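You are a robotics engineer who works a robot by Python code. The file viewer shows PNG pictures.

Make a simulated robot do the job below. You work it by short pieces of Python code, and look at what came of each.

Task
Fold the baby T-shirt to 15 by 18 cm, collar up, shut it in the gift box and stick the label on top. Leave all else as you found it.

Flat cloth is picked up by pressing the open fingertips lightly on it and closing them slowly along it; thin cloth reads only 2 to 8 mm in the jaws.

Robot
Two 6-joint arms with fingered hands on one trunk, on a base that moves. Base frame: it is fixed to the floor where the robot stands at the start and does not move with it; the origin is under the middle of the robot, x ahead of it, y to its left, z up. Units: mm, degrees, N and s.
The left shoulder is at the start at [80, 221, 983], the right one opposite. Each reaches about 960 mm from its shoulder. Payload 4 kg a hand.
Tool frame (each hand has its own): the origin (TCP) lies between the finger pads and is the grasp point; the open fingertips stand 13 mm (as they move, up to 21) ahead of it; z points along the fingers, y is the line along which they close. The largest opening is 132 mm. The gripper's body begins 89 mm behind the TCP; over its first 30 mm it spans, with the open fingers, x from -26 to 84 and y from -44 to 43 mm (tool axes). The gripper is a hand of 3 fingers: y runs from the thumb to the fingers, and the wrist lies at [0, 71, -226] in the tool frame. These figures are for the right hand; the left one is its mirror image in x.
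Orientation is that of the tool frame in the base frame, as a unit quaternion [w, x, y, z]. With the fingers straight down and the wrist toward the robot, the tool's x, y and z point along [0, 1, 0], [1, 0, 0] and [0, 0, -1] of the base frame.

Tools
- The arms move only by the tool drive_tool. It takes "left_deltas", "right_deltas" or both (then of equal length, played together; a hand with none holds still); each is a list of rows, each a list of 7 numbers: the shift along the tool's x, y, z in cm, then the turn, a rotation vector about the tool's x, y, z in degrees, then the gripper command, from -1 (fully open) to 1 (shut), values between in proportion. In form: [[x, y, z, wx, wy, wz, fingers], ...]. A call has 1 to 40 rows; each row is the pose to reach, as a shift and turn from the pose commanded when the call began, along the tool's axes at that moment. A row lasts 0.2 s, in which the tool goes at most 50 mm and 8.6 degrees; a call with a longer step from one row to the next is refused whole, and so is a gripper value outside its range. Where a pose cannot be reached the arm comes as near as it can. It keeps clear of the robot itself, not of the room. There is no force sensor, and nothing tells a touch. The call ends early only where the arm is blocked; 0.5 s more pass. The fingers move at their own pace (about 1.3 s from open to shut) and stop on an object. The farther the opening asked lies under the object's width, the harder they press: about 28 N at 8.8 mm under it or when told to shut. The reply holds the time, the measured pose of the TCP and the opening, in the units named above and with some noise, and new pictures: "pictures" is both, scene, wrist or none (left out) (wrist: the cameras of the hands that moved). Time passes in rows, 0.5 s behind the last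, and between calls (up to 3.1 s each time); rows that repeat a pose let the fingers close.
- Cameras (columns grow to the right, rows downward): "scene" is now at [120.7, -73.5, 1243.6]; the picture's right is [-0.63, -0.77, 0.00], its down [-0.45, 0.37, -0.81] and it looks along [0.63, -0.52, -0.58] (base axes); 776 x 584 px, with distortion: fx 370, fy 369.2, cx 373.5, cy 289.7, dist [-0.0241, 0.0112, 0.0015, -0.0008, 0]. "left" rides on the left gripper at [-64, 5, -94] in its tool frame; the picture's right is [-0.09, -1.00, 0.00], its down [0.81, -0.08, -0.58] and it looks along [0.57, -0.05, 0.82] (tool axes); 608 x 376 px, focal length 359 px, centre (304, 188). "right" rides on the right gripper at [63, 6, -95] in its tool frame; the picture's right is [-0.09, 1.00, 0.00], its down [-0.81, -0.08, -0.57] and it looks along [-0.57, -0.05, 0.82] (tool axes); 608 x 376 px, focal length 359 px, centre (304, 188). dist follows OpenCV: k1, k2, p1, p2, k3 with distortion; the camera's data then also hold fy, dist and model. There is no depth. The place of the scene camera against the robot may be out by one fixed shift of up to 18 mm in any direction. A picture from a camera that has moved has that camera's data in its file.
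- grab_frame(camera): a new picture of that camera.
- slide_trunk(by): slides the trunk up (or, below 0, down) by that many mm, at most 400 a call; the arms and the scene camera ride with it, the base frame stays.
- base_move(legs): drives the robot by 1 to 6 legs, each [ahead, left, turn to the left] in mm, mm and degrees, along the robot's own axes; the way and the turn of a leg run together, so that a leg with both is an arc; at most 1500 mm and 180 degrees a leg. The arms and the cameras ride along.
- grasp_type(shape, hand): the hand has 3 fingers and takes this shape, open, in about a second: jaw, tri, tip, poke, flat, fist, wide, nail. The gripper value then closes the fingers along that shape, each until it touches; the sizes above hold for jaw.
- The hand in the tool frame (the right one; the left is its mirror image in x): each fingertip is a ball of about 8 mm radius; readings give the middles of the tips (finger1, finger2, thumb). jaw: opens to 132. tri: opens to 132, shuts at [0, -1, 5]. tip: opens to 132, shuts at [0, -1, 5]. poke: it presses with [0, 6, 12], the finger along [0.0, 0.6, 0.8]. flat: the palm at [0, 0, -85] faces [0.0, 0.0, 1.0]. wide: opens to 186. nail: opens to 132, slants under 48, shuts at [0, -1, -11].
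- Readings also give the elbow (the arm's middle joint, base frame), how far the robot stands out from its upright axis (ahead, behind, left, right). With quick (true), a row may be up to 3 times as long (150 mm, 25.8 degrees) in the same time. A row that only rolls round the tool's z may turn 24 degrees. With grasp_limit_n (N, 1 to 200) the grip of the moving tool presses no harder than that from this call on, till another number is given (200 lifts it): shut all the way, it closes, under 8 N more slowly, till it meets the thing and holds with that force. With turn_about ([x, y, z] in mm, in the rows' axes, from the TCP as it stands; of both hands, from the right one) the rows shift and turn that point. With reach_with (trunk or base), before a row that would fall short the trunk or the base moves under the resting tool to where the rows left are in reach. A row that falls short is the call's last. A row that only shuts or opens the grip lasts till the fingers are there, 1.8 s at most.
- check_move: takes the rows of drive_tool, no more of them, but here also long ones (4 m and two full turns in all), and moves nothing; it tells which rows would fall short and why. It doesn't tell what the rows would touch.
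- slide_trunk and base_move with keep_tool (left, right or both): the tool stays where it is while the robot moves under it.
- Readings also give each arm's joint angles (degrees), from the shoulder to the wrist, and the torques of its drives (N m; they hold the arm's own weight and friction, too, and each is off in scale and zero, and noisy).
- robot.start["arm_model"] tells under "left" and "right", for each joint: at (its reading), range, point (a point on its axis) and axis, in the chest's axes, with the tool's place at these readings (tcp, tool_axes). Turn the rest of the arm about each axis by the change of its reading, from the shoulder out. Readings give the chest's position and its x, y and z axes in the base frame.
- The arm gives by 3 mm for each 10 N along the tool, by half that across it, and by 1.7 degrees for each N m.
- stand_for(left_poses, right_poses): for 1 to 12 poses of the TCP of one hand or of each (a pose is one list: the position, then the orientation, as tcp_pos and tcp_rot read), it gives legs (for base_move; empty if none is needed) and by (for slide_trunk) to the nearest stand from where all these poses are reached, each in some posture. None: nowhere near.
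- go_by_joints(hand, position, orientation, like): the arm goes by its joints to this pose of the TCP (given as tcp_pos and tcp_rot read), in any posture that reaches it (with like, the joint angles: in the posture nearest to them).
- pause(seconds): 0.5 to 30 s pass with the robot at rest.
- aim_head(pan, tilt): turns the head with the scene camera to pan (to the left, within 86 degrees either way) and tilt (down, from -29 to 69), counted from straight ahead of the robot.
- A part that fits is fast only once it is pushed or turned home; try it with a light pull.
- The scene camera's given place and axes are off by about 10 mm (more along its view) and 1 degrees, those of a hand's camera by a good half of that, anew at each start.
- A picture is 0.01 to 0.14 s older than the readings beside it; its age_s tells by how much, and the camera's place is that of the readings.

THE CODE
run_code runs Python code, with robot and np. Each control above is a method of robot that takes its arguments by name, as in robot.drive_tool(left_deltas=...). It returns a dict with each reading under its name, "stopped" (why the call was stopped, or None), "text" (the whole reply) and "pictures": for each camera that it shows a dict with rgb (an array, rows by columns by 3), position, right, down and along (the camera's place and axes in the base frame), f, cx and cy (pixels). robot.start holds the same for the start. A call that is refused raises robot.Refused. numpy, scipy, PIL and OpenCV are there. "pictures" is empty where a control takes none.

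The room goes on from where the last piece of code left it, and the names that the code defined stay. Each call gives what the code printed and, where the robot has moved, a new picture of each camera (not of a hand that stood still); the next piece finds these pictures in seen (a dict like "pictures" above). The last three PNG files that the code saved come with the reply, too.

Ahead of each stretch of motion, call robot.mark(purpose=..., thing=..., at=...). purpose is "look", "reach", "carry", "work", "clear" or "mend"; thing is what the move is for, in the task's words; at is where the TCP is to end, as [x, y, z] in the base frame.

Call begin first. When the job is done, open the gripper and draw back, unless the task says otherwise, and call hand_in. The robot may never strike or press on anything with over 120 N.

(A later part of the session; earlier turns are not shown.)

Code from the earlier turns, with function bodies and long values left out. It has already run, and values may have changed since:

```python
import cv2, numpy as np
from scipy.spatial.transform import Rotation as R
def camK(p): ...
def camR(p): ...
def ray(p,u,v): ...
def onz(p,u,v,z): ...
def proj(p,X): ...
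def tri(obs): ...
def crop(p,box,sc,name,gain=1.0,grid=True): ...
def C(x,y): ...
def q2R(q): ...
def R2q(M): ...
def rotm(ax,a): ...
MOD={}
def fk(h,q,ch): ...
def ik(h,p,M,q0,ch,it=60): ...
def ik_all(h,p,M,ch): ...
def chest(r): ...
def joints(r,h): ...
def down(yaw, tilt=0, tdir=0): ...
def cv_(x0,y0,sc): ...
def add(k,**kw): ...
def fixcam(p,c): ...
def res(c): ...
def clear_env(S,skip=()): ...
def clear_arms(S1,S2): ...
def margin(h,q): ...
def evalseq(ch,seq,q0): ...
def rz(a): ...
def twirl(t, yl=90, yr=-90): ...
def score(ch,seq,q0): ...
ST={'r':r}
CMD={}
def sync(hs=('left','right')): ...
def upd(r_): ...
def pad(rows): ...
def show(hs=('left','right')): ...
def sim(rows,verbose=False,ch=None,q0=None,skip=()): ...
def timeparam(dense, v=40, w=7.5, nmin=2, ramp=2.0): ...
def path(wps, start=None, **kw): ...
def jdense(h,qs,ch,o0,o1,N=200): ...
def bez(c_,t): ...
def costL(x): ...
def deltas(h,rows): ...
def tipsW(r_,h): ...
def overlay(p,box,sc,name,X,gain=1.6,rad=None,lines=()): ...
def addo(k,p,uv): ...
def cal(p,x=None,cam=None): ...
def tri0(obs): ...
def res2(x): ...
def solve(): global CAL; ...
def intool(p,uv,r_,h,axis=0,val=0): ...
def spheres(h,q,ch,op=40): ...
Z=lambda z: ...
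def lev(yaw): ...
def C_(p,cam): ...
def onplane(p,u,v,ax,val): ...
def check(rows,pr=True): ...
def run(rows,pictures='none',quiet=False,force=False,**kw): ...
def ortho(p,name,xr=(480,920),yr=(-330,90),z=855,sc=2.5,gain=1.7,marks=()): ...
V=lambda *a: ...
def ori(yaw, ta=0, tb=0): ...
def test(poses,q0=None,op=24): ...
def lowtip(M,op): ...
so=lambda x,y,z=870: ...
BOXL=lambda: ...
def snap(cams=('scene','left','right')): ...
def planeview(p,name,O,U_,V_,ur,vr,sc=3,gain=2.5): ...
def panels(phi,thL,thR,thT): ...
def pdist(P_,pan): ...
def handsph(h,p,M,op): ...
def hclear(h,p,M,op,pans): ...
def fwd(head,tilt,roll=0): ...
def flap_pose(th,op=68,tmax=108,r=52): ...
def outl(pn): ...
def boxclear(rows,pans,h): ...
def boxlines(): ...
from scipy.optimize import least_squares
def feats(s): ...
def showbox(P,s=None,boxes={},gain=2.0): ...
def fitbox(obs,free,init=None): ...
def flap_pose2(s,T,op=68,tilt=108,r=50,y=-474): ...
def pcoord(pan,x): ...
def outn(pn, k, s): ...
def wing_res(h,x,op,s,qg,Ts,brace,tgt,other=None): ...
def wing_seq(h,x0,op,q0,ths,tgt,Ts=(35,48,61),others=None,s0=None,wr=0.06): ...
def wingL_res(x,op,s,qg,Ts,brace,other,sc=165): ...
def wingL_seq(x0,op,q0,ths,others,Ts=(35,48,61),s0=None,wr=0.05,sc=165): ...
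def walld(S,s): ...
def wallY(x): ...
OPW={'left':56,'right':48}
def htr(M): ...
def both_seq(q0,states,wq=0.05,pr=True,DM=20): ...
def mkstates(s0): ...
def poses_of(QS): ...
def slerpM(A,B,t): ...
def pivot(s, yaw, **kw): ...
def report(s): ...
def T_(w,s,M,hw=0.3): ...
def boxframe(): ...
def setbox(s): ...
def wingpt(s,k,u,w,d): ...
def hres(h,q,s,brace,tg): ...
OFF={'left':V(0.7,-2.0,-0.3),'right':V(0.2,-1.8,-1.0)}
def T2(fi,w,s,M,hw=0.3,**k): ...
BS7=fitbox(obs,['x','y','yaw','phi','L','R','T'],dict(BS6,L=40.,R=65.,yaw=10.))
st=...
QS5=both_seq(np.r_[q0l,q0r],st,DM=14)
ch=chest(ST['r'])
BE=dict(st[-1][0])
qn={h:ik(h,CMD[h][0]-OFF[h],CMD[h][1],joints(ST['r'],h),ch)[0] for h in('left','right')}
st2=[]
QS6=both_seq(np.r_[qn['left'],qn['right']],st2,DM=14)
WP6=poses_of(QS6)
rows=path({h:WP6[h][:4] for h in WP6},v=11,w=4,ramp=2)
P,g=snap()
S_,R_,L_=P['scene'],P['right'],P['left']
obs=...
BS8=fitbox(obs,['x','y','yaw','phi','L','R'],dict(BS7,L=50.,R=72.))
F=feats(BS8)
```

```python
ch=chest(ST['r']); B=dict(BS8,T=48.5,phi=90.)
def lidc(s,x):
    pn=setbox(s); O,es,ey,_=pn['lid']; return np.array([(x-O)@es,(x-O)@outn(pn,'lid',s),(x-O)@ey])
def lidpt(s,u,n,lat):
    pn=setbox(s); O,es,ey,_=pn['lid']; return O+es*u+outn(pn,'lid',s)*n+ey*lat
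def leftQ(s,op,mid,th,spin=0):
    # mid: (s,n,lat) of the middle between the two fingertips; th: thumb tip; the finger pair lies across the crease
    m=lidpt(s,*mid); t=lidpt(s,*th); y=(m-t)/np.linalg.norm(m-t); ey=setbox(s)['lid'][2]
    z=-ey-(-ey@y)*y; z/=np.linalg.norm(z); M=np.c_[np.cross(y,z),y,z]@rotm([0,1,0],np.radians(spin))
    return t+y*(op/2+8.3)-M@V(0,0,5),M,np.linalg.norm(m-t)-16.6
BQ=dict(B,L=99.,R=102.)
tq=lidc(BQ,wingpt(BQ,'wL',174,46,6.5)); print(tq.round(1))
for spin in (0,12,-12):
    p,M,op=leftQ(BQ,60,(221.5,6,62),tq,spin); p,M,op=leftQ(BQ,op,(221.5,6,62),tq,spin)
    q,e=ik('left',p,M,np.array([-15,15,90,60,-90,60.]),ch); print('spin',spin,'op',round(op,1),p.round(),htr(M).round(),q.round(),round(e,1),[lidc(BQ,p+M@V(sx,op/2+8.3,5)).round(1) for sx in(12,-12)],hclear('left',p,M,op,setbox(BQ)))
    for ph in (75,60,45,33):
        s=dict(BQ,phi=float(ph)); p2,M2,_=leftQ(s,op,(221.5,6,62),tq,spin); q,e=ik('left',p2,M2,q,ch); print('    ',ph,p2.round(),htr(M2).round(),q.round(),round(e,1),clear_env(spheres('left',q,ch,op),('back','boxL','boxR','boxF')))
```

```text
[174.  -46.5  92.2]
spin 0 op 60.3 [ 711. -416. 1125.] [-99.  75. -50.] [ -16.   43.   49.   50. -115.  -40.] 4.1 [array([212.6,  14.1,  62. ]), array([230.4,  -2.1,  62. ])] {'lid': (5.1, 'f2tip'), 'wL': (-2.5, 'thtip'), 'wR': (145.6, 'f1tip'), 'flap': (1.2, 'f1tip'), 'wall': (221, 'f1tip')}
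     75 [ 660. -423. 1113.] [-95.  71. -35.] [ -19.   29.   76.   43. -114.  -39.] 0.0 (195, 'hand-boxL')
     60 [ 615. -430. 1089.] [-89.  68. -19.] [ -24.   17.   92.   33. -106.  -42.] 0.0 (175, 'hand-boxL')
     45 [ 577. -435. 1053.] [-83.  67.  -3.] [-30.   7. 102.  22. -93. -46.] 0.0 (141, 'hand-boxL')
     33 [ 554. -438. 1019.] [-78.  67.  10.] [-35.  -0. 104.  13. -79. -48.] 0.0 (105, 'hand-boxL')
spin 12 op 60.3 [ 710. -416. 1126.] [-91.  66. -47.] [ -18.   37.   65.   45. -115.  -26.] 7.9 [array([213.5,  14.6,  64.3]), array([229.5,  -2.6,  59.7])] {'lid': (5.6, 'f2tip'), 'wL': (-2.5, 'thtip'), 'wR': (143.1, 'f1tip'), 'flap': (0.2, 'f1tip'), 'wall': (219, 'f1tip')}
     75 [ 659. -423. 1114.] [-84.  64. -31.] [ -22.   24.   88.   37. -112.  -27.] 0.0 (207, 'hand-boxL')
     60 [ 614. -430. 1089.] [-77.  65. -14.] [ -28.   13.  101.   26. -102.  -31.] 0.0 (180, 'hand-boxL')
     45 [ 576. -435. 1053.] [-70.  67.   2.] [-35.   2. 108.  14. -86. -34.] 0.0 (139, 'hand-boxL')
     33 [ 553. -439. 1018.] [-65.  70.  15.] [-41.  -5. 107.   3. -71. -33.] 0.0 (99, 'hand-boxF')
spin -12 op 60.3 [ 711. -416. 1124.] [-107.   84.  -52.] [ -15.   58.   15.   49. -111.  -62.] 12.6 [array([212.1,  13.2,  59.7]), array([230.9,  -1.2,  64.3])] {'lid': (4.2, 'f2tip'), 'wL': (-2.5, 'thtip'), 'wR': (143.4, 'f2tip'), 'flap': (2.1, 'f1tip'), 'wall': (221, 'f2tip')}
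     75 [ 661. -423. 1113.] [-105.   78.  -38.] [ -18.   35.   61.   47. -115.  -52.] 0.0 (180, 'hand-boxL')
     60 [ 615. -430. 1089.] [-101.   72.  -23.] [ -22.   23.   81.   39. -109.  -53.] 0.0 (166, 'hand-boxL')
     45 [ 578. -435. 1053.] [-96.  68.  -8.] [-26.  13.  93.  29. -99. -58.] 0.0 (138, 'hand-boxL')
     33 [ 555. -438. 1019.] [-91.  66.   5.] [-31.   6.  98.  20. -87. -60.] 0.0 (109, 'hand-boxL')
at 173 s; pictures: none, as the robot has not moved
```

```python
def qres(q,s,op,chx,tg,full=False):
    h='left'; p,M,_,_=fk(h,q,chx); pn=setbox(s); S,N=handsph(h,p,M,op); N=np.array(N)
    th=S[N=='thtip',:3][0]; fr=S[N=='f1tip',:3][0]; re=S[N=='f2tip',:3][0]
    u,w=pcoord(pn['wL'],th); d=(th-pn['wL'][0])@outn(pn,'wL',s)-6.5-tg.get('gap',0); out=[2*d,0.8*(w-tg['w']),tg.get('sw',0.3)*(u-tg['s'])]
    a=lidc(s,re); b=lidc(s,fr); gf=(fr-pn['flap'][0])@outn(pn,'flap',s)-9.5; rf=pcoord(pn['flap'],fr)[0]
    if tg.get('V',1): out+=[1.0*(a[1]-9.5-tg['gr']),0.6*max(0,a[0]-212),1.0*(gf-tg['gf']),0.5*min(0,rf-9),0.5*max(0,a[2]-74),0.5*max(0,b[2]-76),0.05*(a[2]-60)]
    rest=~np.isin(N,['f1tip','f2tip','thtip']); mg=np.where(np.isin(N,['f1_0','f2_0']),0.5,np.where(N=='th_0',-2.5,3))
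    for kk in('lid','wL','flap'): out+=list(0.8*np.minimum(0,pdist(S[:,:3],pn[kk])-S[:,3]-mg)*rest)
    out+=list(0.6*np.minimum(0,walld(S,s)-8)); rg=MOD[h]['rng']
    out+=list(0.6*np.minimum(0,np.minimum(q-rg[:,0],rg[:,1]-q)-6))+[0.2*min(0,q[2]-35)]
    if full: return p,M,f"th({u:.0f},{w:.0f},{d:.1f}) rear{a.round(1)} front{b.round(1)} gf{gf:.1f} r{rf:.0f}"
    return np.array(out)
def qsolve(q0,s,op,chx,tg,wq=0.01,pr=True):
    f=lambda dx:np.r_[qres(q0+dx,s,op,chx,tg),wq*dx]
    r=least_squares(f,np.zeros(6),max_nfev=60,jac=lambda dx:np.array([(f(dx+0.05*e)-f(dx-0.05*e))/0.1 for e in np.eye(6)]).T); q=q0+r.x
    p,M,info=qres(q,s,op,chx,tg,True)
    if pr: print(op,round(r.cost,1),p.round(),htr(M).round(),q.round(),info)
    return q
print(type(ch),ch if not isinstance(ch,tuple) else [np.round(c,1) for c in ch])
def chup(dz): return (ch[0]+V(0,0,dz),)+tuple(ch[1:])
for dz in (0,75):
    for op in (52,58,64):
        qsolve(np.array([-18,37,65,45,-112,-26.]),BQ,op,chup(dz),dict(w=46,s=174,gr=3,gf=1.5))
```

```text
<class 'tuple'> [array([ 115.2, -264.2, 1500.9]), array([[ 1.,  0.,  0.],
       [-0.,  1., -0.],
       [-0.,  0.,  1.]])]
52 3.4 [ 709. -409. 1126.] [-96.  86. -51.] [ -14.   40.   48.   59. -112.  -44.] th(178,45,-0.2) rear[212.4  12.5  74.8] front[230.9  -2.5  77.3] gf0.7 r12
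58 1.4 [ 709. -410. 1123.] [-101.   90.  -48.] [ -14.   46.   33.   57. -110.  -57.] th(172,46,-0.0) rear[213.2  13.   71. ] front[231.   -2.2  76.2] gf1.1 r12
64 4.2 [ 710. -415. 1122.] [-104.   84.  -47.] [ -15.   50.   31.   51. -112.  -58.] th(168,47,-0.0) rear[213.9  13.2  61.5] front[231.4  -2.5  66. ] gf1.1 r13
52 2.1 [ 709. -409. 1127.] [-94.  81. -51.] [ -14.   42.   35.   53. -103.  -51.] th(179,46,-0.1) rear[212.4  12.7  74.5] front[230.9  -2.6  74.9] gf0.7 r12
58 1.2 [ 709. -414. 1126.] [-97.  77. -50.] [ -15.   44.   34.   48. -104.  -51.] th(175,46,0.0) rear[213.4  13.3  66.9] front[231.2  -2.9  66.8] gf0.7 r13
64 2.4 [ 710. -420. 1126.] [-100.   68.  -49.] [ -17.   47.   33.   40. -106.  -48.] th(174,47,0.0) rear[214.3  13.6  55.6] front[231.2  -3.4  54. ] gf0.4 r13
at 173 s; pictures: none, as the robot has not moved
```

```python
OPL=54; OPW['left']=OPL
qe=qsolve(np.array([-14,40,48,59,-112,-44.]),BQ,OPL,ch,dict(w=46,s=175,gr=3.5,gf=2))
pe,Me,_=qres(qe,BQ,OPL,ch,dict(w=46,s=175,gr=3.5,gf=2),True); the=pe+Me@V(0,-OPL/2-8.3,5); ue,we=pcoord(setbox(BQ)['wL'],the)
LQ=[]; q=qe
for L,w,gap in ((52,we+6.5,4),(68,we+4.3,0),(84,we+2,0),(99,we,0)):
    s=dict(B,L=float(L)); p=pe+wingpt(s,'wL',ue,w,6.5+gap)-wingpt(BQ,'wL',ue,we,6.5); q,e=ik('left',p,Me,qe,ch); LQ.append((p,Me,OPL))
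    print(L,p.round(),q.round(),round(e,1),hclear('left',p,Me,OPL,setbox(s)))
q=qe; LQ2=[]; PH=(83,75,66,57,48,41,34); sp=BQ
for ph in PH:
    s=dict(BQ,phi=float(ph),T=60.)
    a=setbox(sp)['lid']; b=setbox(s)['lid']; Fa=np.c_[a[1],a[2],np.cross(a[1],a[2])]; Fb=np.c_[b[1],b[2],np.cross(b[1],b[2])]; p,M,_,_=fk('left',q,ch)
    q,_=ik('left',b[0]+Fb@Fa.T@(p-a[0]),Fb@Fa.T@M,q,ch); sp=s
    q=qsolve(q,s,OPL,ch,dict(w=we+2,s=ue-2,sw=0.5,gr=0,gf=0),wq=0.05); p,M,_,_=fk('left',q,ch); LQ2.append((p,M,OPL,q.copy()))
```

```text
54 1.9 [ 710. -409. 1125.] [-100.   89.  -51.] [ -13.   45.   36.   59. -111.  -53.] th(177,46,-0.1) rear[212.4  13.1  72.6] front[230.9  -1.4  77.2] gf1.5 r12
52 [ 715. -367. 1125.] [ -10.   44.   38.   58. -115.  -54.] 1.9 {'lid': (22.5, 'f1tip'), 'wL': (1.4, 'thtip'), 'wR': (199.2, 'f2tip'), 'flap': (26.0, 'f1tip'), 'wall': (276, 'f2tip')}
68 [ 708. -384. 1125.] [ -11.   43.   40.   59. -114.  -53.] 0.0 {'lid': (7.1, 'f2tip'), 'wL': (-2.6, 'thtip'), 'wR': (182.7, 'f2tip'), 'flap': (9.2, 'f2tip'), 'wall': (259, 'f2tip')}
84 [ 707. -397. 1125.] [ -12.   43.   39.   59. -113.  -52.] 0.0 {'lid': (3.5, 'f2tip'), 'wL': (-2.6, 'thtip'), 'wR': (169.3, 'f2tip'), 'flap': (1.6, 'f1tip'), 'wall': (246, 'f2tip')}
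99 [ 710. -409. 1125.] [ -13.   45.   36.   59. -111.  -53.] 0.0 {'lid': (4.1, 'f2tip'), 'wL': (-2.6, 'thtip'), 'wR': (157.2, 'f2tip'), 'flap': (2.0, 'f1tip'), 'wall': (234, 'f2tip')}
54 0.8 [ 683. -413. 1120.] [-95.  83. -41.] [ -15.   32.   64.   55. -110.  -45.] th(174,48,-0.0) rear[212.2   9.5  73.7] front[229.9  -6.4  76.3] gf0.2 r13
54 0.2 [ 657. -419. 1112.] [-94.  79. -34.] [ -17.   26.   76.   49. -109.  -44.] th(175,48,-0.0) rear[211.9   9.5  71.2] front[229.8  -6.4  73. ] gf0.1 r13
54 0.1 [ 629. -423. 1098.] [-94.  76. -26.] [ -20.   21.   84.   43. -107.  -47.] th(175,48,-0.0) rear[211.4   9.5  69.3] front[229.5  -6.2  71.4] gf-0.0 r13
54 0.1 [ 604. -427. 1081.] [-93.  74. -17.] [ -22.   15.   91.   38. -102.  -51.] th(175,47,-0.0) rear[211.2   9.5  68.9] front[229.4  -6.   71.3] gf-0.1 r12
54 0.1 [ 581. -430. 1059.] [-91.  73.  -8.] [-25.  10.  95.  32. -95. -55.] th(175,47,-0.0) rear[211.    9.5  68.6] front[229.3  -5.8  71.4] gf-0.1 r12
54 0.1 [ 567. -433. 1040.] [-90.  72.  -2.] [-27.   6.  97.  28. -89. -58.] th(175,47,-0.0) rear[210.8   9.5  68.3] front[229.2  -5.6  71.5] gf-0.1 r12
54 0.1 [ 554. -434. 1019.] [-89.  71.   5.] [-29.   3.  98.  24. -82. -61.] th(175,47,-0.0) rear[210.6   9.5  68.1] front[229.1  -5.5  71.6] gf-0.1 r12
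at 173 s; pictures: none, as the robot has not moved
```

```python
BQ=dict(B,L=103.,R=102.)
qe=qsolve(qe,BQ,OPL,ch,dict(w=46,s=176,gr=3.5,gf=2)); pe,Me,_=qres(qe,BQ,OPL,ch,dict(w=46,s=175,gr=3.5,gf=2),True); ue,we=pcoord(setbox(BQ)['wL'],pe+Me@V(0,-OPL/2-8.3,5))
LQ=[]; TT=V(0,-OPL/2-8.3,5)
for L,dh,gap in ((52,12,4),(69,8,0),(86,4,0),(103,0,0)):
    s=dict(B,L=float(L)); M=rz(dh)@Me; w=we+8*np.radians(103-L+dh); p=wingpt(s,'wL',ue,w,6.5+gap)-M@TT; q,e=ik('left',p,M,qe,ch); LQ.append((p,M,OPL))
    print(L,round(w),p.round(),q.round(),round(e,1),hclear('left',p,M,OPL,setbox(s)))
# right hand
def rsolve(q0,s,tg,wq=0.01,Ts=()):
    def f(dx):
        ex=[]
        p,M,_,_=fk('right',q0+dx,ch)
        for T in Ts:
            S,N=handsph('right',p,M,48); ex+=list(0.5*np.minimum(0,pdist(S[:,:3],setbox(dict(s,T=T))['flap'])-S[:,3]-4))
        return np.r_[hres('right',q0+dx,s,0,tg)[0],ex,wq*dx,tg['hw']*np.degrees(R.from_matrix(tg['htr'].T@M).as_rotvec())]
    r=least_squares(f,np.zeros(6),max_nfev=50,jac=lambda dx:np.array([(f(dx+0.05*e)-f(dx-0.05*e))/0.1 for e in np.eye(6)]).T); q=q0+r.x
    _,A,info=hres('right',q,s,0,tg); p,M,_,_=fk('right',q,ch); print(round(r.cost,1),p.round(),htr(M).round(),q.round(),info,'wall',round((A[:,1]-A[:,3]-wallY(A[:,0])).min())); return q
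MRn=fwd(-23,50,68); q=QS5[0][6:]; RQ=[]
for R_a,tg in ((74.7,T2(1,43,168,MRn,gap=2,om=0,hw=0.15)),(85,T2(1,41.5,168,MRn,om=0,hw=0.15)),(95,T2(0,24,183,MRn,om=0,hw=0.15)),(102,T2(0,23,183,MRn,om=0,hw=0.15))):
    q=rsolve(q,dict(B,R=float(R_a)),tg); p,M,_,_=fk('right',q,ch); RQ.append((p,M,48))
qr_e=q
```

```text
54 0.6 [ 710. -411. 1125.] [-99.  92. -50.] [ -13.   45.   34.   61. -110.  -55.] th(177,46,-0.1) rear[212.5  13.2  71.4] front[231.   -1.3  76.5] gf1.6 r12
52 55 [ 712. -359. 1125.] [  -8.   30.   60.   66. -110.  -41.] 0.0 {'lid': (34.4, 'f1tip'), 'wL': (1.5, 'thtip'), 'wR': (215.6, 'f2tip'), 'flap': (38.4, 'f1tip'), 'wall': (288, 'thtip')}
69 52 [ 706. -379. 1125.] [ -10.   33.   56.   65. -110.  -44.] 0.0 {'lid': (12.8, 'f2tip'), 'wL': (-2.5, 'thtip'), 'wR': (193.2, 'f2tip'), 'flap': (16.3, 'f2tip'), 'wall': (270, 'f2tip')}
86 49 [ 706. -396. 1125.] [ -12.   38.   48.   63. -111.  -48.] 0.0 {'lid': (3.2, 'f2tip'), 'wL': (-2.5, 'thtip'), 'wR': (174.0, 'f2tip'), 'flap': (2.4, 'f1tip'), 'wall': (250, 'f2tip')}
103 46 [ 710. -411. 1125.] [ -13.   45.   34.   61. -110.  -55.] 0.0 {'lid': (4.2, 'f2tip'), 'wL': (-2.5, 'thtip'), 'wR': (156.0, 'f2tip'), 'flap': (2.1, 'f1tip'), 'wall': (233, 'f2tip')}
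2.5 [ 727. -580. 1098.] [-22.  50.  66.] [ 14.   4. 115.  32. -85.  64.] f(170,43) d[6. 2.] th(159,-56,5) wall 18
0.1 [ 724. -571. 1097.] [-21.  48.  69.] [ 14.   4. 116.  33. -85.  67.] f(168,41) d[1. 0.] th(159,-46,7) wall 22
0.1 [ 723. -566. 1096.] [-21.  48.  70.] [ 13.   3. 116.  33. -84.  68.] f(183,24) d[0. 1.] th(158,-40,7) wall 27
0.1 [ 723. -563. 1096.] [-21.  48.  71.] [ 12.   3. 116.  33. -83.  69.] f(183,23) d[0. 3.] th(159,-37,6) wall 30
at 173 s; pictures: none, as the robot has not moved
```

```python
OFF={'left':V(0.7,-1.9,0.2),'right':V(0.3,-1.8,-1.1)}
cm=lambda h,P_:(P_[0]+OFF[h],P_[1],P_[2])
(gl,GL,_),(gr,GR,_)=cm('left',LQ[0]),cm('right',RQ[0]); (pl,Ml),(pr_,Mr)=CMD['left'],CMD['right']
wps={'right':[(V(655,-570,1095),slerpM(Mr,GR,.55),48),(V(694,-573,1134),slerpM(Mr,GR,.95),48),(gr+V(-6,0,34),GR,48),(gr+V(-1,0,18),GR,48),(gr,GR,48)],
     'left':[(V(585,-372,1072),slerpM(Ml,GL,.35),55),(V(650,-312,1112),slerpM(Ml,GL,.78),OPL),(gl+V(-8,40,0),GL,OPL),(gl+V(-1,18,0),GL,OPL),(gl,GL,OPL)]}
rows=path(wps,v=22,w=7,ramp=2.5); sim(rows,skip=('back','boxL','boxR','boxF')); pn=setbox(B)
for i in range(len(rows['left'])):
    a=hclear('right',rows['right'][i][0]-OFF['right'],*rows['right'][i][1:],pn); b=hclear('left',rows['left'][i][0]-OFF['left'],*rows['left'][i][1:],pn)
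    print(i,rows['right'][i][0].round(),[a[k] for k in('lid','wR','flap','wall')],rows['left'][i][0].round(),b['wL'],b['flap'])
print(check(rows))
```

```text
n 16 {'err': (np.float64(0.0), 15, 'right'), 'arms': ((16, 'finger-hand'), 0), 'left': ((78, 'hand-boxF'), 1), 'left_m': (1.7, 12), 'right': ((22, 'fore-rwall'), 12), 'right_m': (20.2, 7)} {'right': [14.0, 4.0, 115.0, 32.0, -85.0, 64.0], 'left': [-8.0, 31.0, 60.0, 66.0, -109.0, -41.0]}
0 [ 629. -576. 1043.] [(95.4, 'thtip'), (59.0, 'f1tip'), (133.0, 'thtip'), (26, 'wrist')] [ 564. -446. 1042.] (80.0, 'f1_1') (154.1, 'f1tip')
1 [ 632. -575. 1052.] [(92.2, 'thtip'), (55.1, 'f1tip'), (125.1, 'thtip'), (27, 'wrist')] [ 565. -433. 1046.] (74.5, 'f1_1') (148.3, 'f1tip')
2 [ 639. -572. 1066.] [(86.4, 'thtip'), (48.0, 'f1tip'), (112.1, 'thtip'), (28, 'wrist')] [ 569. -414. 1053.] (65.8, 'f1_0') (138.7, 'f1tip')
3 [ 645. -571. 1079.] [(80.1, 'thtip'), (40.3, 'f1tip'), (98.7, 'f1tip'), (30, 'wrist')] [ 575. -395. 1061.] (57.0, 'f2tip') (129.9, 'f1tip')
4 [ 653. -570. 1092.] [(73.4, 'thtip'), (31.7, 'f1tip'), (82.6, 'f1tip'), (31, 'wrist')] [ 583. -376. 1070.] (48.4, 'f2tip') (122.2, 'f1tip')
5 [ 661. -570. 1103.] [(66.4, 'thtip'), (23.9, 'f1tip'), (68.1, 'f1tip'), (31, 'wrist')] [ 592. -360. 1079.] (43.5, 'f2tip') (115.9, 'f1tip')
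6 [ 668. -570. 1114.] [(59.6, 'thtip'), (20.9, 'f1tip'), (54.7, 'f1tip'), (32, 'wrist')] [ 604. -344. 1087.] (42.6, 'f2tip') (111.3, 'f1tip')
7 [ 676. -571. 1123.] [(52.6, 'thtip'), (20.3, 'f2tip'), (42.2, 'f1tip'), (32, 'wrist')] [ 617. -329. 1096.] (46.2, 'f2tip') (108.4, 'f1tip')
8 [ 685. -572. 1131.] [(45.1, 'thtip'), (16.7, 'f2tip'), (30.7, 'f1tip'), (33, 'wrist')] [ 633. -317. 1105.] (52.3, 'f2tip') (106.0, 'f1tip')
9 [ 694. -573. 1134.] [(37.4, 'thtip'), (14.7, 'f2tip'), (22.8, 'f1tip'), (33, 'wrist')] [ 649. -312. 1112.] (56.6, 'f2tip') (101.0, 'f1tip')
10 [ 704. -576. 1134.] [(27.8, 'thtip'), (9.9, 'f2tip'), (19.2, 'f1tip'), (31, 'wrist')] [ 670. -313. 1118.] (47.2, 'thtip') (92.0, 'f2tip')
11 [ 714. -580. 1133.] [(18.7, 'thtip'), (6.9, 'f2tip'), (19.0, 'f1tip'), (27, 'wrist')] [ 690. -316. 1123.] (38.1, 'thtip') (83.4, 'f2tip')
12 [ 723. -582. 1129.] [(10.5, 'thtip'), (5.2, 'f2tip'), (16.0, 'th_2'), (25, 'wrist')] [ 707. -323. 1125.] (33.0, 'thtip') (74.2, 'f2tip')
13 [ 726. -582. 1113.] [(6.8, 'thtip'), (2.4, 'f2_0'), (18.0, 'cam'), (25, 'wrist')] [ 712. -344. 1125.] (15.2, 'thtip') (54.2, 'f1tip')
14 [ 727. -582. 1101.] [(6.0, 'thtip'), (2.6, 'f2_0'), (8.4, 'cam'), (25, 'wrist')] [ 713. -357. 1125.] (4.6, 'thtip') (42.1, 'f1tip')
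15 [ 727. -582. 1097.] [(5.9, 'thtip'), (2.6, 'f2_1'), (5.8, 'cam'), (25, 'wrist')] [ 713. -361. 1125.] (1.3, 'thtip') (38.4, 'f1tip')
True
at 173 s; pictures: scene
```

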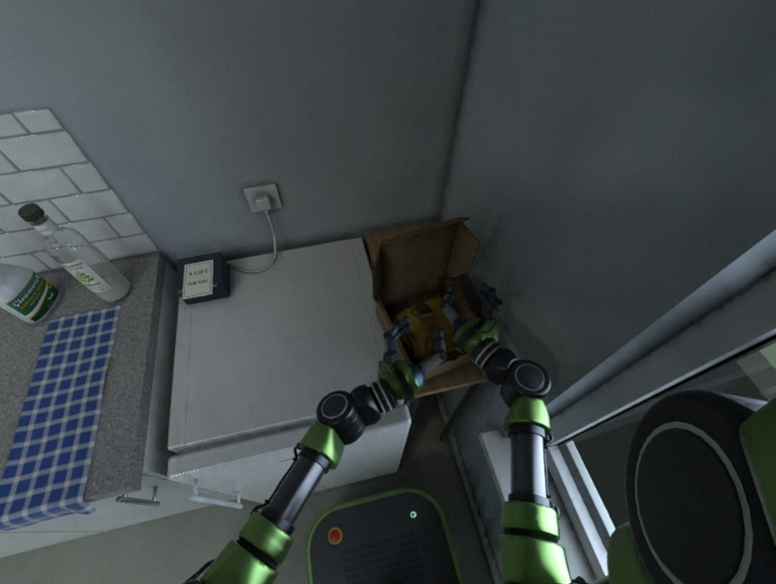

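```python
wps['left']=[(V(587,-375,1072),slerpM(Ml,GL,.33),54),(V(650,-322,1112),slerpM(Ml,GL,.72),OPL),(gl+V(-12,30,0),slerpM(Ml,GL,.93),OPL),(gl+V(-2,15,0),slerpM(Ml,GL,.98),OPL),(gl,GL,OPL)]
rows=path(wps,v=20,w=7,ramp=2.5); sim(rows,skip=('back','boxL','boxR','boxF')); boxclear(rows,pn,'left'); boxclear(rows,pn,'right')
robot.mark(purpose='mend',thing='side wings and lid of the gift box',at=gl.round().tolist())
r=run(rows)
P,g=snap()
showbox(P,B); report(B)
```

```text
n 17 {'err': (np.float64(0.0), 16, 'right'), 'arms': ((15, 'finger-hand'), 0), 'left': ((78, 'hand-boxF'), 1), 'left_m': (3.9, 13), 'right': ((22, 'fore-rwall'), 13), 'right_m': (20.3, 7)} {'right': [14.0, 4.0, 115.0, 32.0, -85.0, 64.0], 'left': [-8.0, 31.0, 60.0, 66.0, -109.0, -41.0]}
left {'lid': (32.8, 'f1tip', 16), 'wL': (0.0, 'thtip', 16), 'wR': (192.0, 'thtip', 0), 'flap': (36.8, 'f1tip', 16), 'wall': (177, 'thtip', 0)}
right {'lid': (5.9, 'thtip', 15), 'wL': (103.1, 'th_2', 15), 'wR': (3.9, 'f2_1', 16), 'flap': (5.1, 'cam', 16), 'wall': (23, 'wrist', 13)}
right [ 727.2 -580.3 1097.8] off [-0.2  2.   1.2] ang 0.4 w 47.9 q [ 14.    3.8 116.1  31.9 -85.3  64.7] tq [-0.55, 10.54, 7.87, 0.1, 0.59, -0.08]
left [ 711.8 -358.8 1124.9] off [-0.9  1.9 -0.4] ang 0.3 w 54.1 q [  -8.    29.8   61.8   66.2 -109.9  -40.3] tq [0.19, 17.83, 7.41, 0.88, 0.01, -0.1]
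t 177.3 chest [117.9, -264.1, 1500.9] stopped None
left {'lid': (34.4, 'f1tip'), 'wL': (1.3, 'thtip'), 'wR': (215.6, 'f2tip'), 'flap': (38.4, 'f1tip'), 'wall': (288, 'thtip')}
   wing [231.  16.] 35.9 lid [231. 131.] 9.4
   wing [212.   3.] 43.2 lid [212. 129.] 24.1
   wing [176.  56.] 10.6 lid [176. 136.] -37.6
right {'lid': (5.9, 'thtip'), 'wL': (101.4, 'th_2'), 'wR': (2.6, 'f2_1'), 'flap': (5.8, 'cam'), 'wall': (25, 'wrist')}
   wing [187.  26.] 13.9 lid [ 187. -113.] -21.4
   wing [170.  43.] 11.6 lid [ 170. -115.] -38.3
   wing [159.   4.] -41.6 lid [159. -54.] -14.8
at 177 s; pictures: scene, right, left, s.png, l.png, r.png
```

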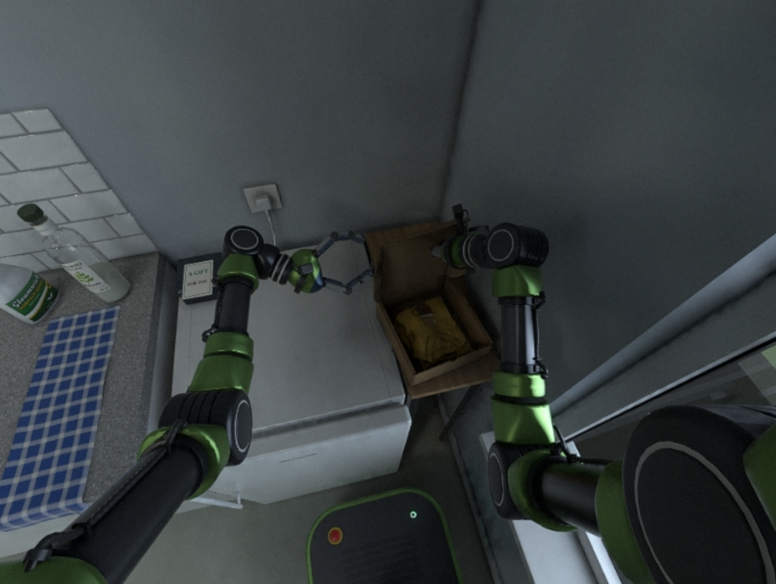

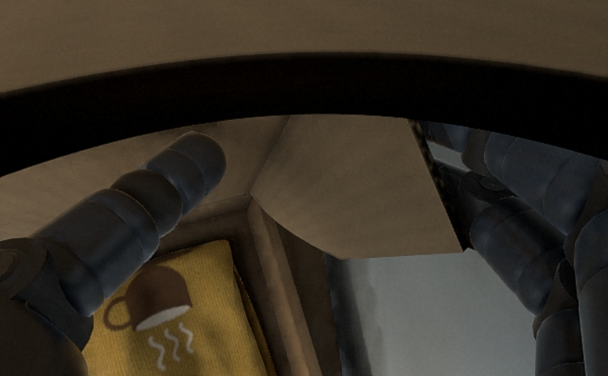

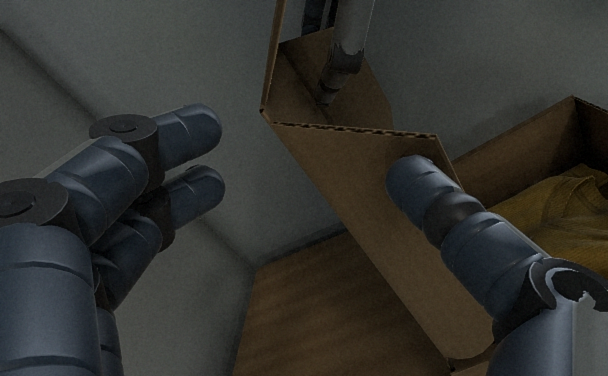

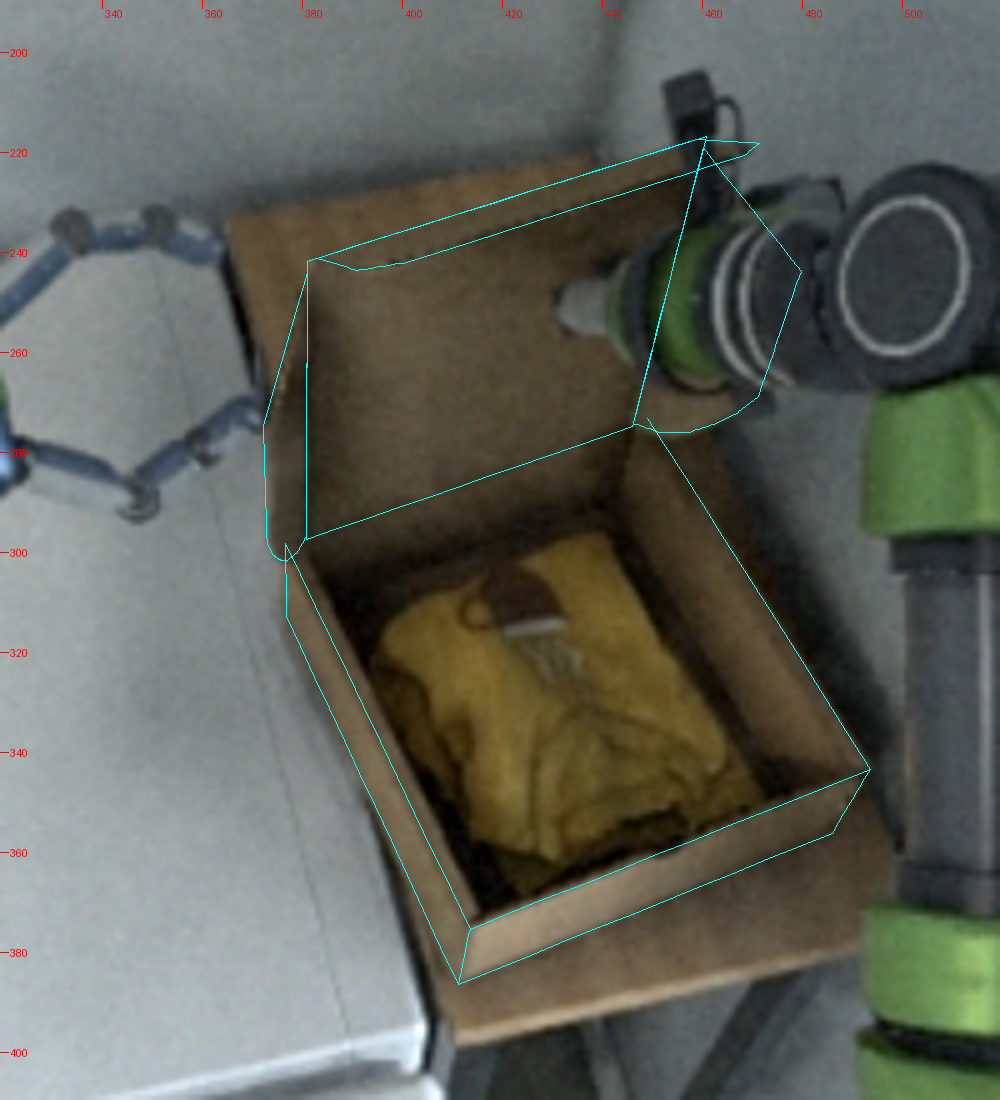

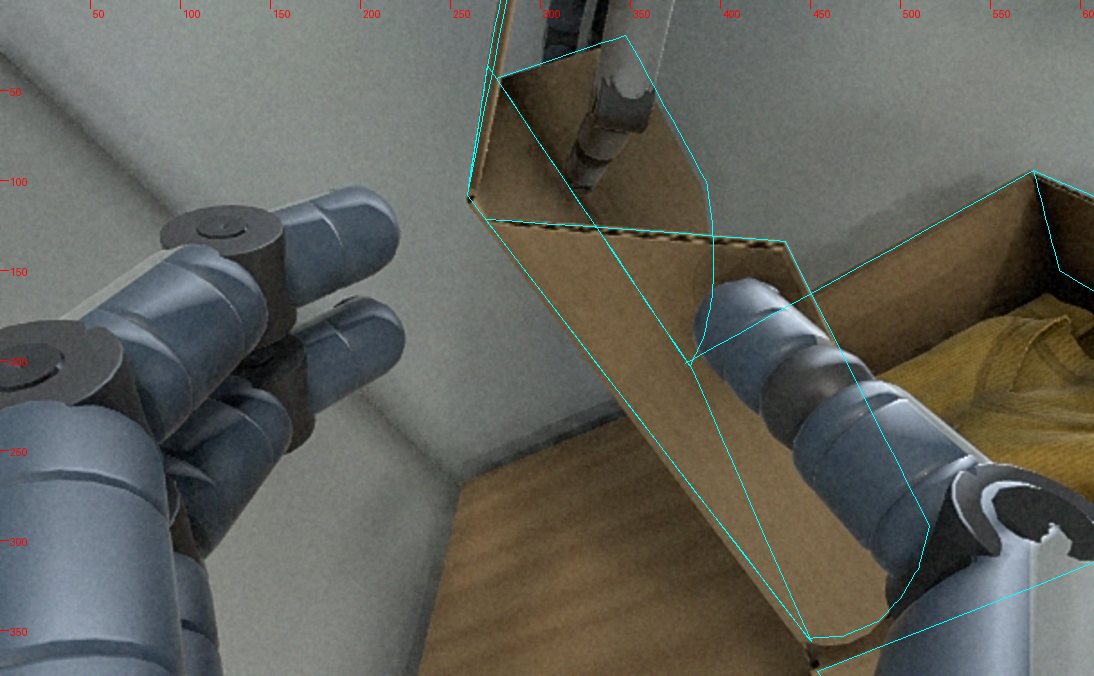

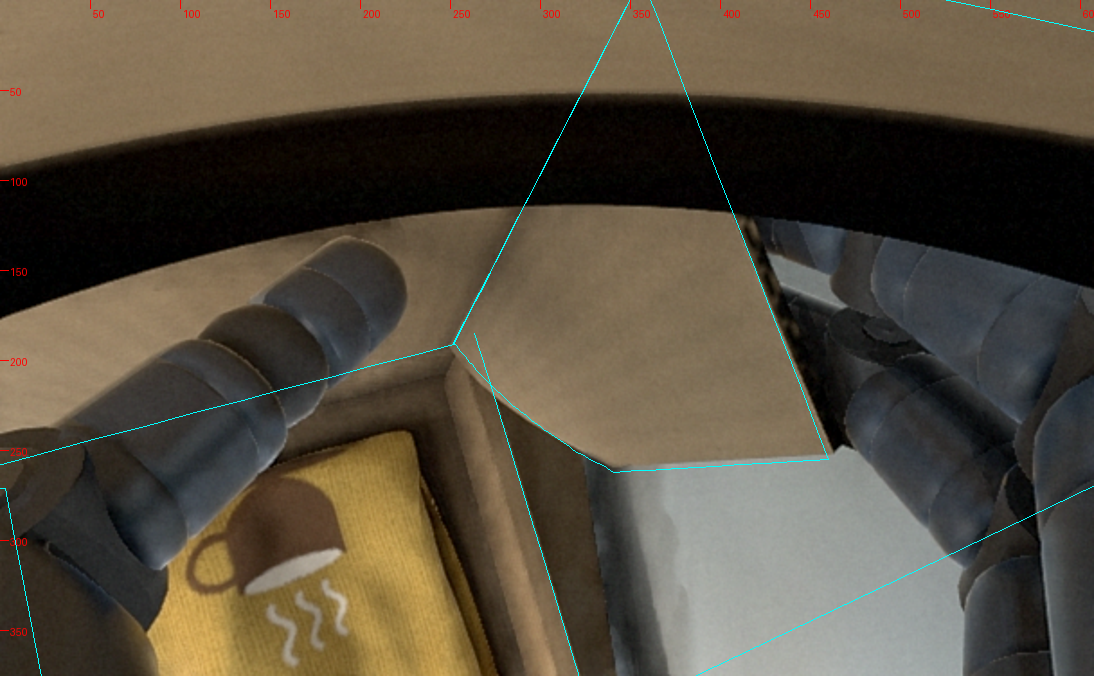

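```python
wps={'left':[(x[0]+OFF['left']+V(0.3,-dy,0.5),x[1],x[2]) for x,dy in zip(LQ[1:],(0.3,0.6,1.0))],'right':[cm('right',x) for x in RQ[1:]]}
rows=path(wps,v=9,w=5,ramp=1.5); sim(rows,skip=('back','boxL','boxR','boxF'))
robot.mark(purpose='work',thing='side wings of the gift box lid',at=wps['left'][-1][0].round().tolist())
r=run(rows)
P,g=snap()
showbox(P,BQ); report(BQ)
```

```text
n 8 {'err': (np.float64(0.0), 7, 'right'), 'arms': ((63, 'finger-finger'), 7), 'left': ((163, 'hand-back'), 7), 'left_m': (4.1, 5), 'right': ((22, 'fore-rwall'), 0), 'right_m': (29.7, 2)} {'left': [-14.0, 45.0, 35.0, 61.0, -110.0, -54.0], 'right': [13.0, 3.0, 116.0, 33.0, -84.0, 68.0]}
left [ 710.7 -412.2 1124.9] off [-0.3  2.1 -0.9] ang 0.4 w 54.6 q [ -13.5   44.5   35.9   61.  -110.8  -54. ] tq [-0.66, 21.65, 6.63, 0.89, 0.18, -0.02]
right [ 722.7 -563.2 1095.7] off [-0.3  1.4  0.9] ang 0.3 w 48.3 q [ 12.5   2.8 117.   33.  -83.9  68.8] tq [-1.04, 10.7, 8.19, 0.57, 0.39, -0.11]
t 179.5 chest [118.0, -264.4, 1500.8] stopped None
left {'lid': (4.4, 'f2tip'), 'wL': (-3.5, 'thtip'), 'wR': (154.0, 'f2tip'), 'flap': (2.6, 'f1tip'), 'wall': (232, 'f2tip')}
   wing [231.   5.] -17.5 lid [231.  75.] -1.0
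   wing [212.  -7.] -25.8 lid [212.  69.] 12.8
   wing [176.  46.] 6.9 lid [176.  89.] -46.7
right {'lid': (6.9, 'thtip'), 'wL': (64.5, 'th_2'), 'wR': (0.5, 'f1tip'), 'flap': (6.8, 'cam'), 'wall': (37, 'wrist')}
   wing [184.  23.] 10.7 lid [184. -99.] -25.2
   wing [166.  39.] 11.6 lid [166. -96.] -40.7
   wing [159.  28.] -52.5 lid [159. -36.] -16.1
at 180 s; pictures: scene, right, left, s.png, l.png, r.png
```

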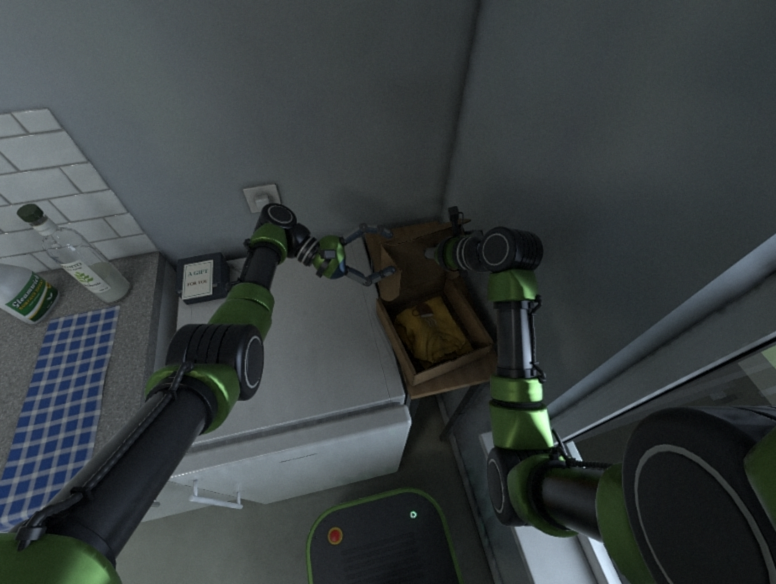

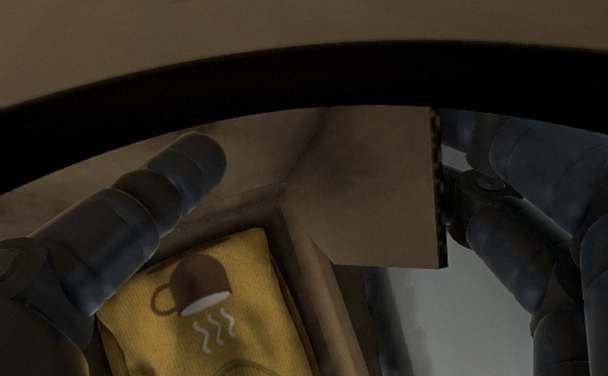

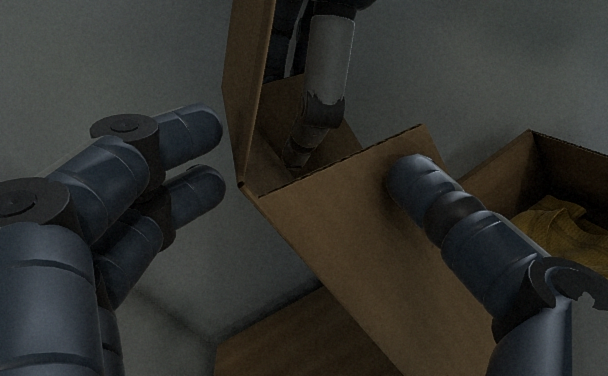

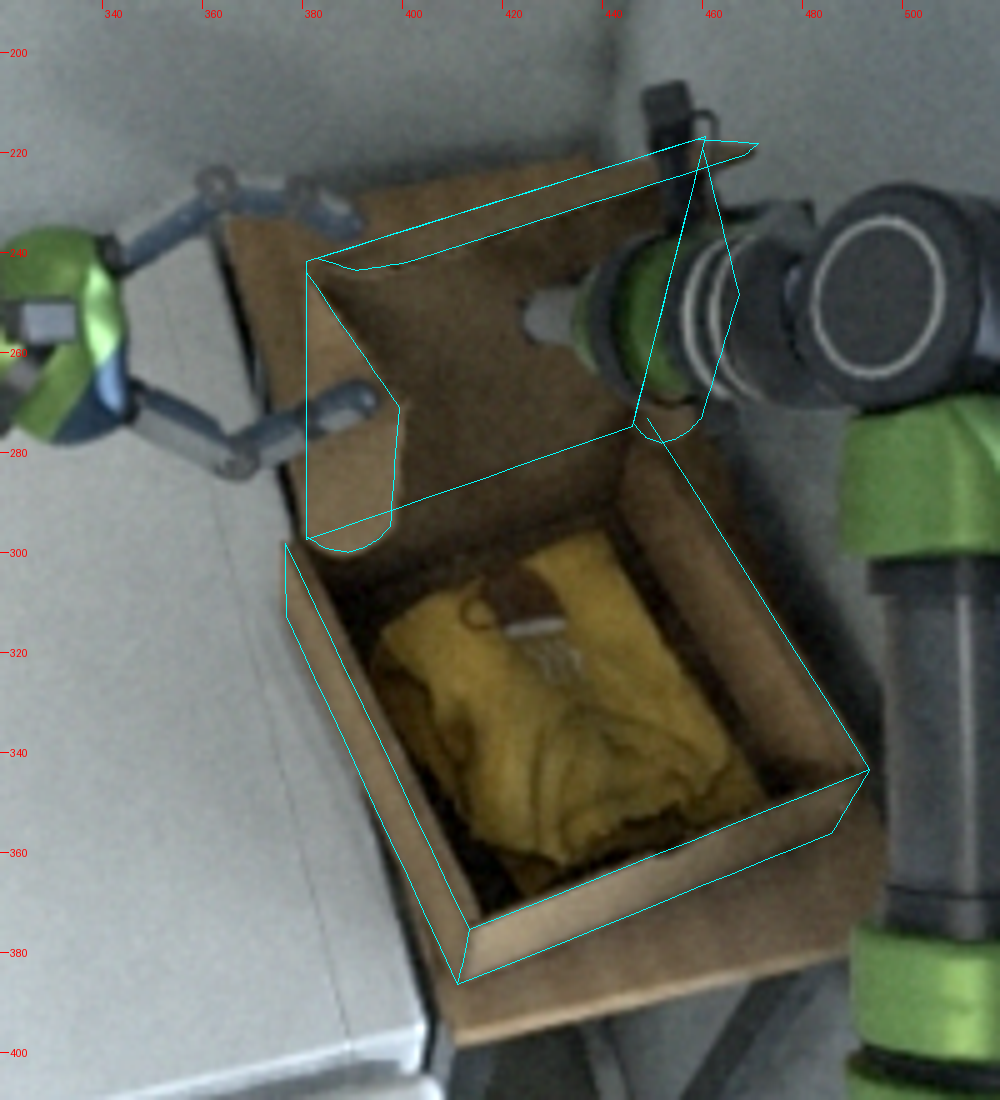

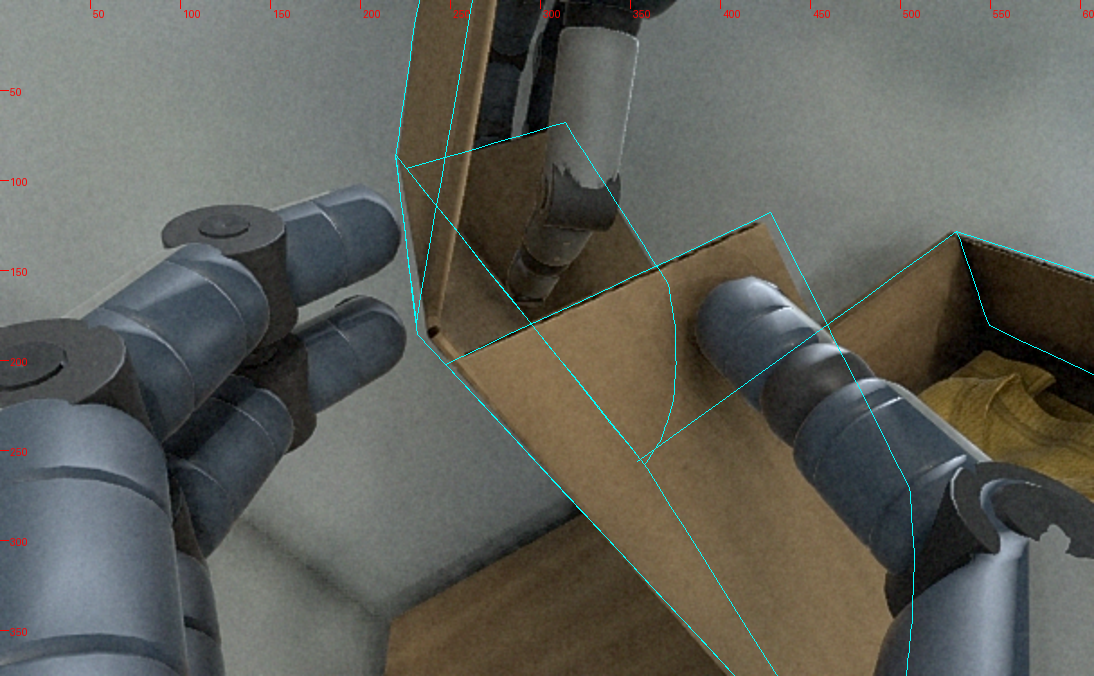

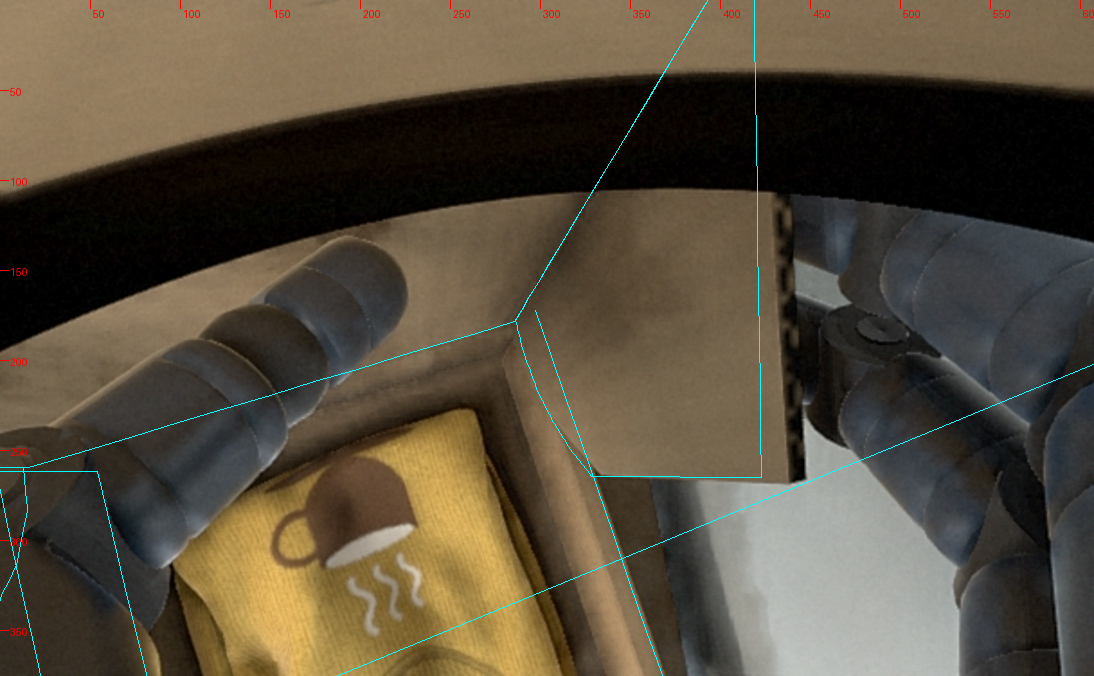

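```python
def carry(h,q,sa,sb):
    a=setbox(sa)['lid']; b=setbox(sb)['lid']; Fa=np.c_[a[1],a[2],np.cross(a[1],a[2])]; Fb=np.c_[b[1],b[2],np.cross(b[1],b[2])]; p,M,_,_=fk(h,q,ch)
    return ik(h,b[0]+Fb@Fa.T@(p-a[0]),Fb@Fa.T@M,q,ch)[0]
ch=chest(ST['r']); PH=(84,76,67,58,49,41,34)
def lower_plan(S0,ql,qr,PH,sp=None):
    out={'left':[],'right':[]}; sp=sp or S0; QQ=[]
    for ph in PH:
        s=dict(S0,phi=float(ph),T=60.); ql=carry('left',ql,sp,s); qr=carry('right',qr,sp,s); sp=s
        ql=qsolve(ql,s,OPL,ch,dict(w=47.5,s=174.5,sw=0.5,gr=-1,gf=-1),wq=0.05)
        qr=rsolve(qr,dict(s,T=50.),T2(0,24,183,fwd(-21,48+(90-ph)*0.8,76),0.05,om=0.5),wq=0.05,Ts=(68,))
        for h,q in(('left',ql),('right',qr)): p,M,_,_=fk(h,q,ch); out[h].append((p+OFF[h],M,OPW[h]))
        print('   ',ph,clear_arms(spheres('left',ql,ch,OPL),spheres('right',qr,ch,48))); QQ.append((ql,qr,s))
    return out,QQ
qn={h:ik(h,CMD[h][0]-OFF[h],CMD[h][1],joints(ST['r'],h),ch)[0] for h in('left','right')}
LW,QQ=lower_plan(BQ,qn['left'],qn['right'],PH)
```

```text
54 1.0 [ 686. -416. 1119.] [-98.  86. -41.] [ -15.   34.   58.   56. -110.  -50.] th(173,48,-0.0) rear[212.1   8.6  70. ] front[229.6  -7.4  74.1] gf-0.5 r14
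0.0 [ 705. -565. 1093.] [-19.  53.  76.] [ 14.  -3. 120.  37. -76.  65.] f(183,24) d[0. 2.] th(160,-37,6) wall 26
    84 (65, 'finger-finger')
54 0.3 [ 660. -422. 1113.] [-95.  79. -34.] [ -18.   27.   74.   49. -109.  -44.] th(174,48,-0.0) rear[212.    8.5  67.1] front[229.6  -7.7  69.2] gf-0.8 r14
0.0 [ 682. -568. 1084.] [-17.  61.  79.] [ 17. -11. 121.  45. -67.  54.] f(183,24) d[0. 3.] th(159,-37,6) wall 20
    76 (63, 'finger-finger')
54 0.0 [ 632. -427. 1100.] [-95.  74. -26.] [ -21.   22.   84.   42. -108.  -46.] th(174,47,-0.0) rear[211.3   8.5  63.9] front[229.1  -7.4  65.8] gf-1.0 r13
0.1 [ 660. -572. 1071.] [-16.  70.  83.] [ 20. -18. 118.  58. -55.  36.] f(183,24) d[-0.  3.] th(158,-37,5) wall 19
    67 (60, 'finger-finger')
54 0.0 [ 607. -431. 1082.] [-92.  72. -17.] [ -23.   16.   91.   36. -103.  -49.] th(175,47,-0.0) rear[211.1   8.5  63.5] front[229.   -7.3  65.6] gf-1.0 r13
0.3 [ 639. -574. 1056.] [-16.  80.  89.] [ 23. -22. 112.  79. -49.  13.] f(183,24) d[-0.  2.] th(159,-38,2) wall 19
    58 (57, 'finger-finger')
54 0.0 [ 584. -435. 1061.] [-90.  71.  -8.] [-26.  10.  97.  30. -96. -52.] th(175,47,-0.0) rear[211.    8.5  63.4] front[229.   -7.3  65.6] gf-1.0 r13
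0.8 [ 620. -577. 1037.] [-17.  88.  93.] [ 26. -24. 103.  99. -50. -10.] f(184,25) d[-0.  2.] th(159,-38,2) wall 18
    49 (57, 'finger-finger')
54 0.0 [ 567. -437. 1039.] [-88.  70.   0.] [-29.   6.  99.  25. -88. -55.] th(175,47,-0.0) rear[210.9   8.5  63.2] front[228.9  -7.2  65.7] gf-1.0 r13
1.3 [ 606. -579. 1018.] [-17.  95.  96.] [ 27. -23.  93. 113. -57. -28.] f(184,25) d[-0.  2.] th(159,-38,2) wall 18
    41 (57, 'finger-finger')
54 0.0 [ 555. -439. 1019.] [-85.  69.   7.] [-32.   2. 101.  20. -81. -57.] th(175,47,-0.0) rear[210.9   8.5  63.1] front[228.9  -7.1  65.7] gf-1.0 r13
1.6 [ 596. -581.  999.] [-18. 101.  99.] [ 28. -20.  83. 123. -65. -40.] f(184,25) d[-0.  2.] th(159,-38,2) wall 18
    34 (57, 'finger-finger')
at 180 s; pictures: none, as the robot has not moved
```

```python
import inspect
print(BQ)
for h in LW:
    for (p,M,o) in LW[h]:
        print(h, np.round(p,1), np.round(htr(M),1), round(o,1))
P,g=snap(('scene','left','right'))
showbox(P,BQ)
```

```text
{'x': 740.7596983264303, 'y': -494.09819776801453, 'yaw': 8.195485848449271, 'phi': 90.0, 'L': 103.0, 'R': 102.0, 'T': 48.5, 'roll': 0.0, 'pitch': 0.0, 'dz': 0.0}
left [ 686.9 -417.9 1119.7] [-98.1  86.1 -41. ] 54
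left [ 660.7 -423.6 1112.8] [-95.2  78.5 -33.8] 54
left [ 633.1 -429.3 1100. ] [-94.6  74.2 -26.2] 54
left [ 607.5 -433.2 1082.6] [-92.5  72.2 -17.3] 54
left [ 584.8 -436.5 1061.3] [-90.   70.8  -8.2] 54
left [ 567.7 -439.  1039.6] [-87.5  69.8   0.1] 54
left [ 555.3 -440.8 1018.8] [-85.3  69.2   7.3] 54
right [ 705.2 -566.6 1091.5] [-18.9  53.3  75.7] 48
right [ 682.6 -570.1 1083.1] [-16.8  60.6  79. ] 48
right [ 659.9 -573.5 1070.4] [-16.3  70.5  83.3] 48
right [ 639.5 -576.3 1055.3] [-16.3  79.7  89.1] 48
right [ 620.5 -579.1 1036.2] [-16.7  87.8  92.5] 48
right [ 606.4 -581.2 1016.8] [-17.3  94.9  95.7] 48
right [ 596.3 -582.6  998.4] [-17.9 101.1  98.8] 48
at 180 s; pictures: s.png, l.png, r.png
```

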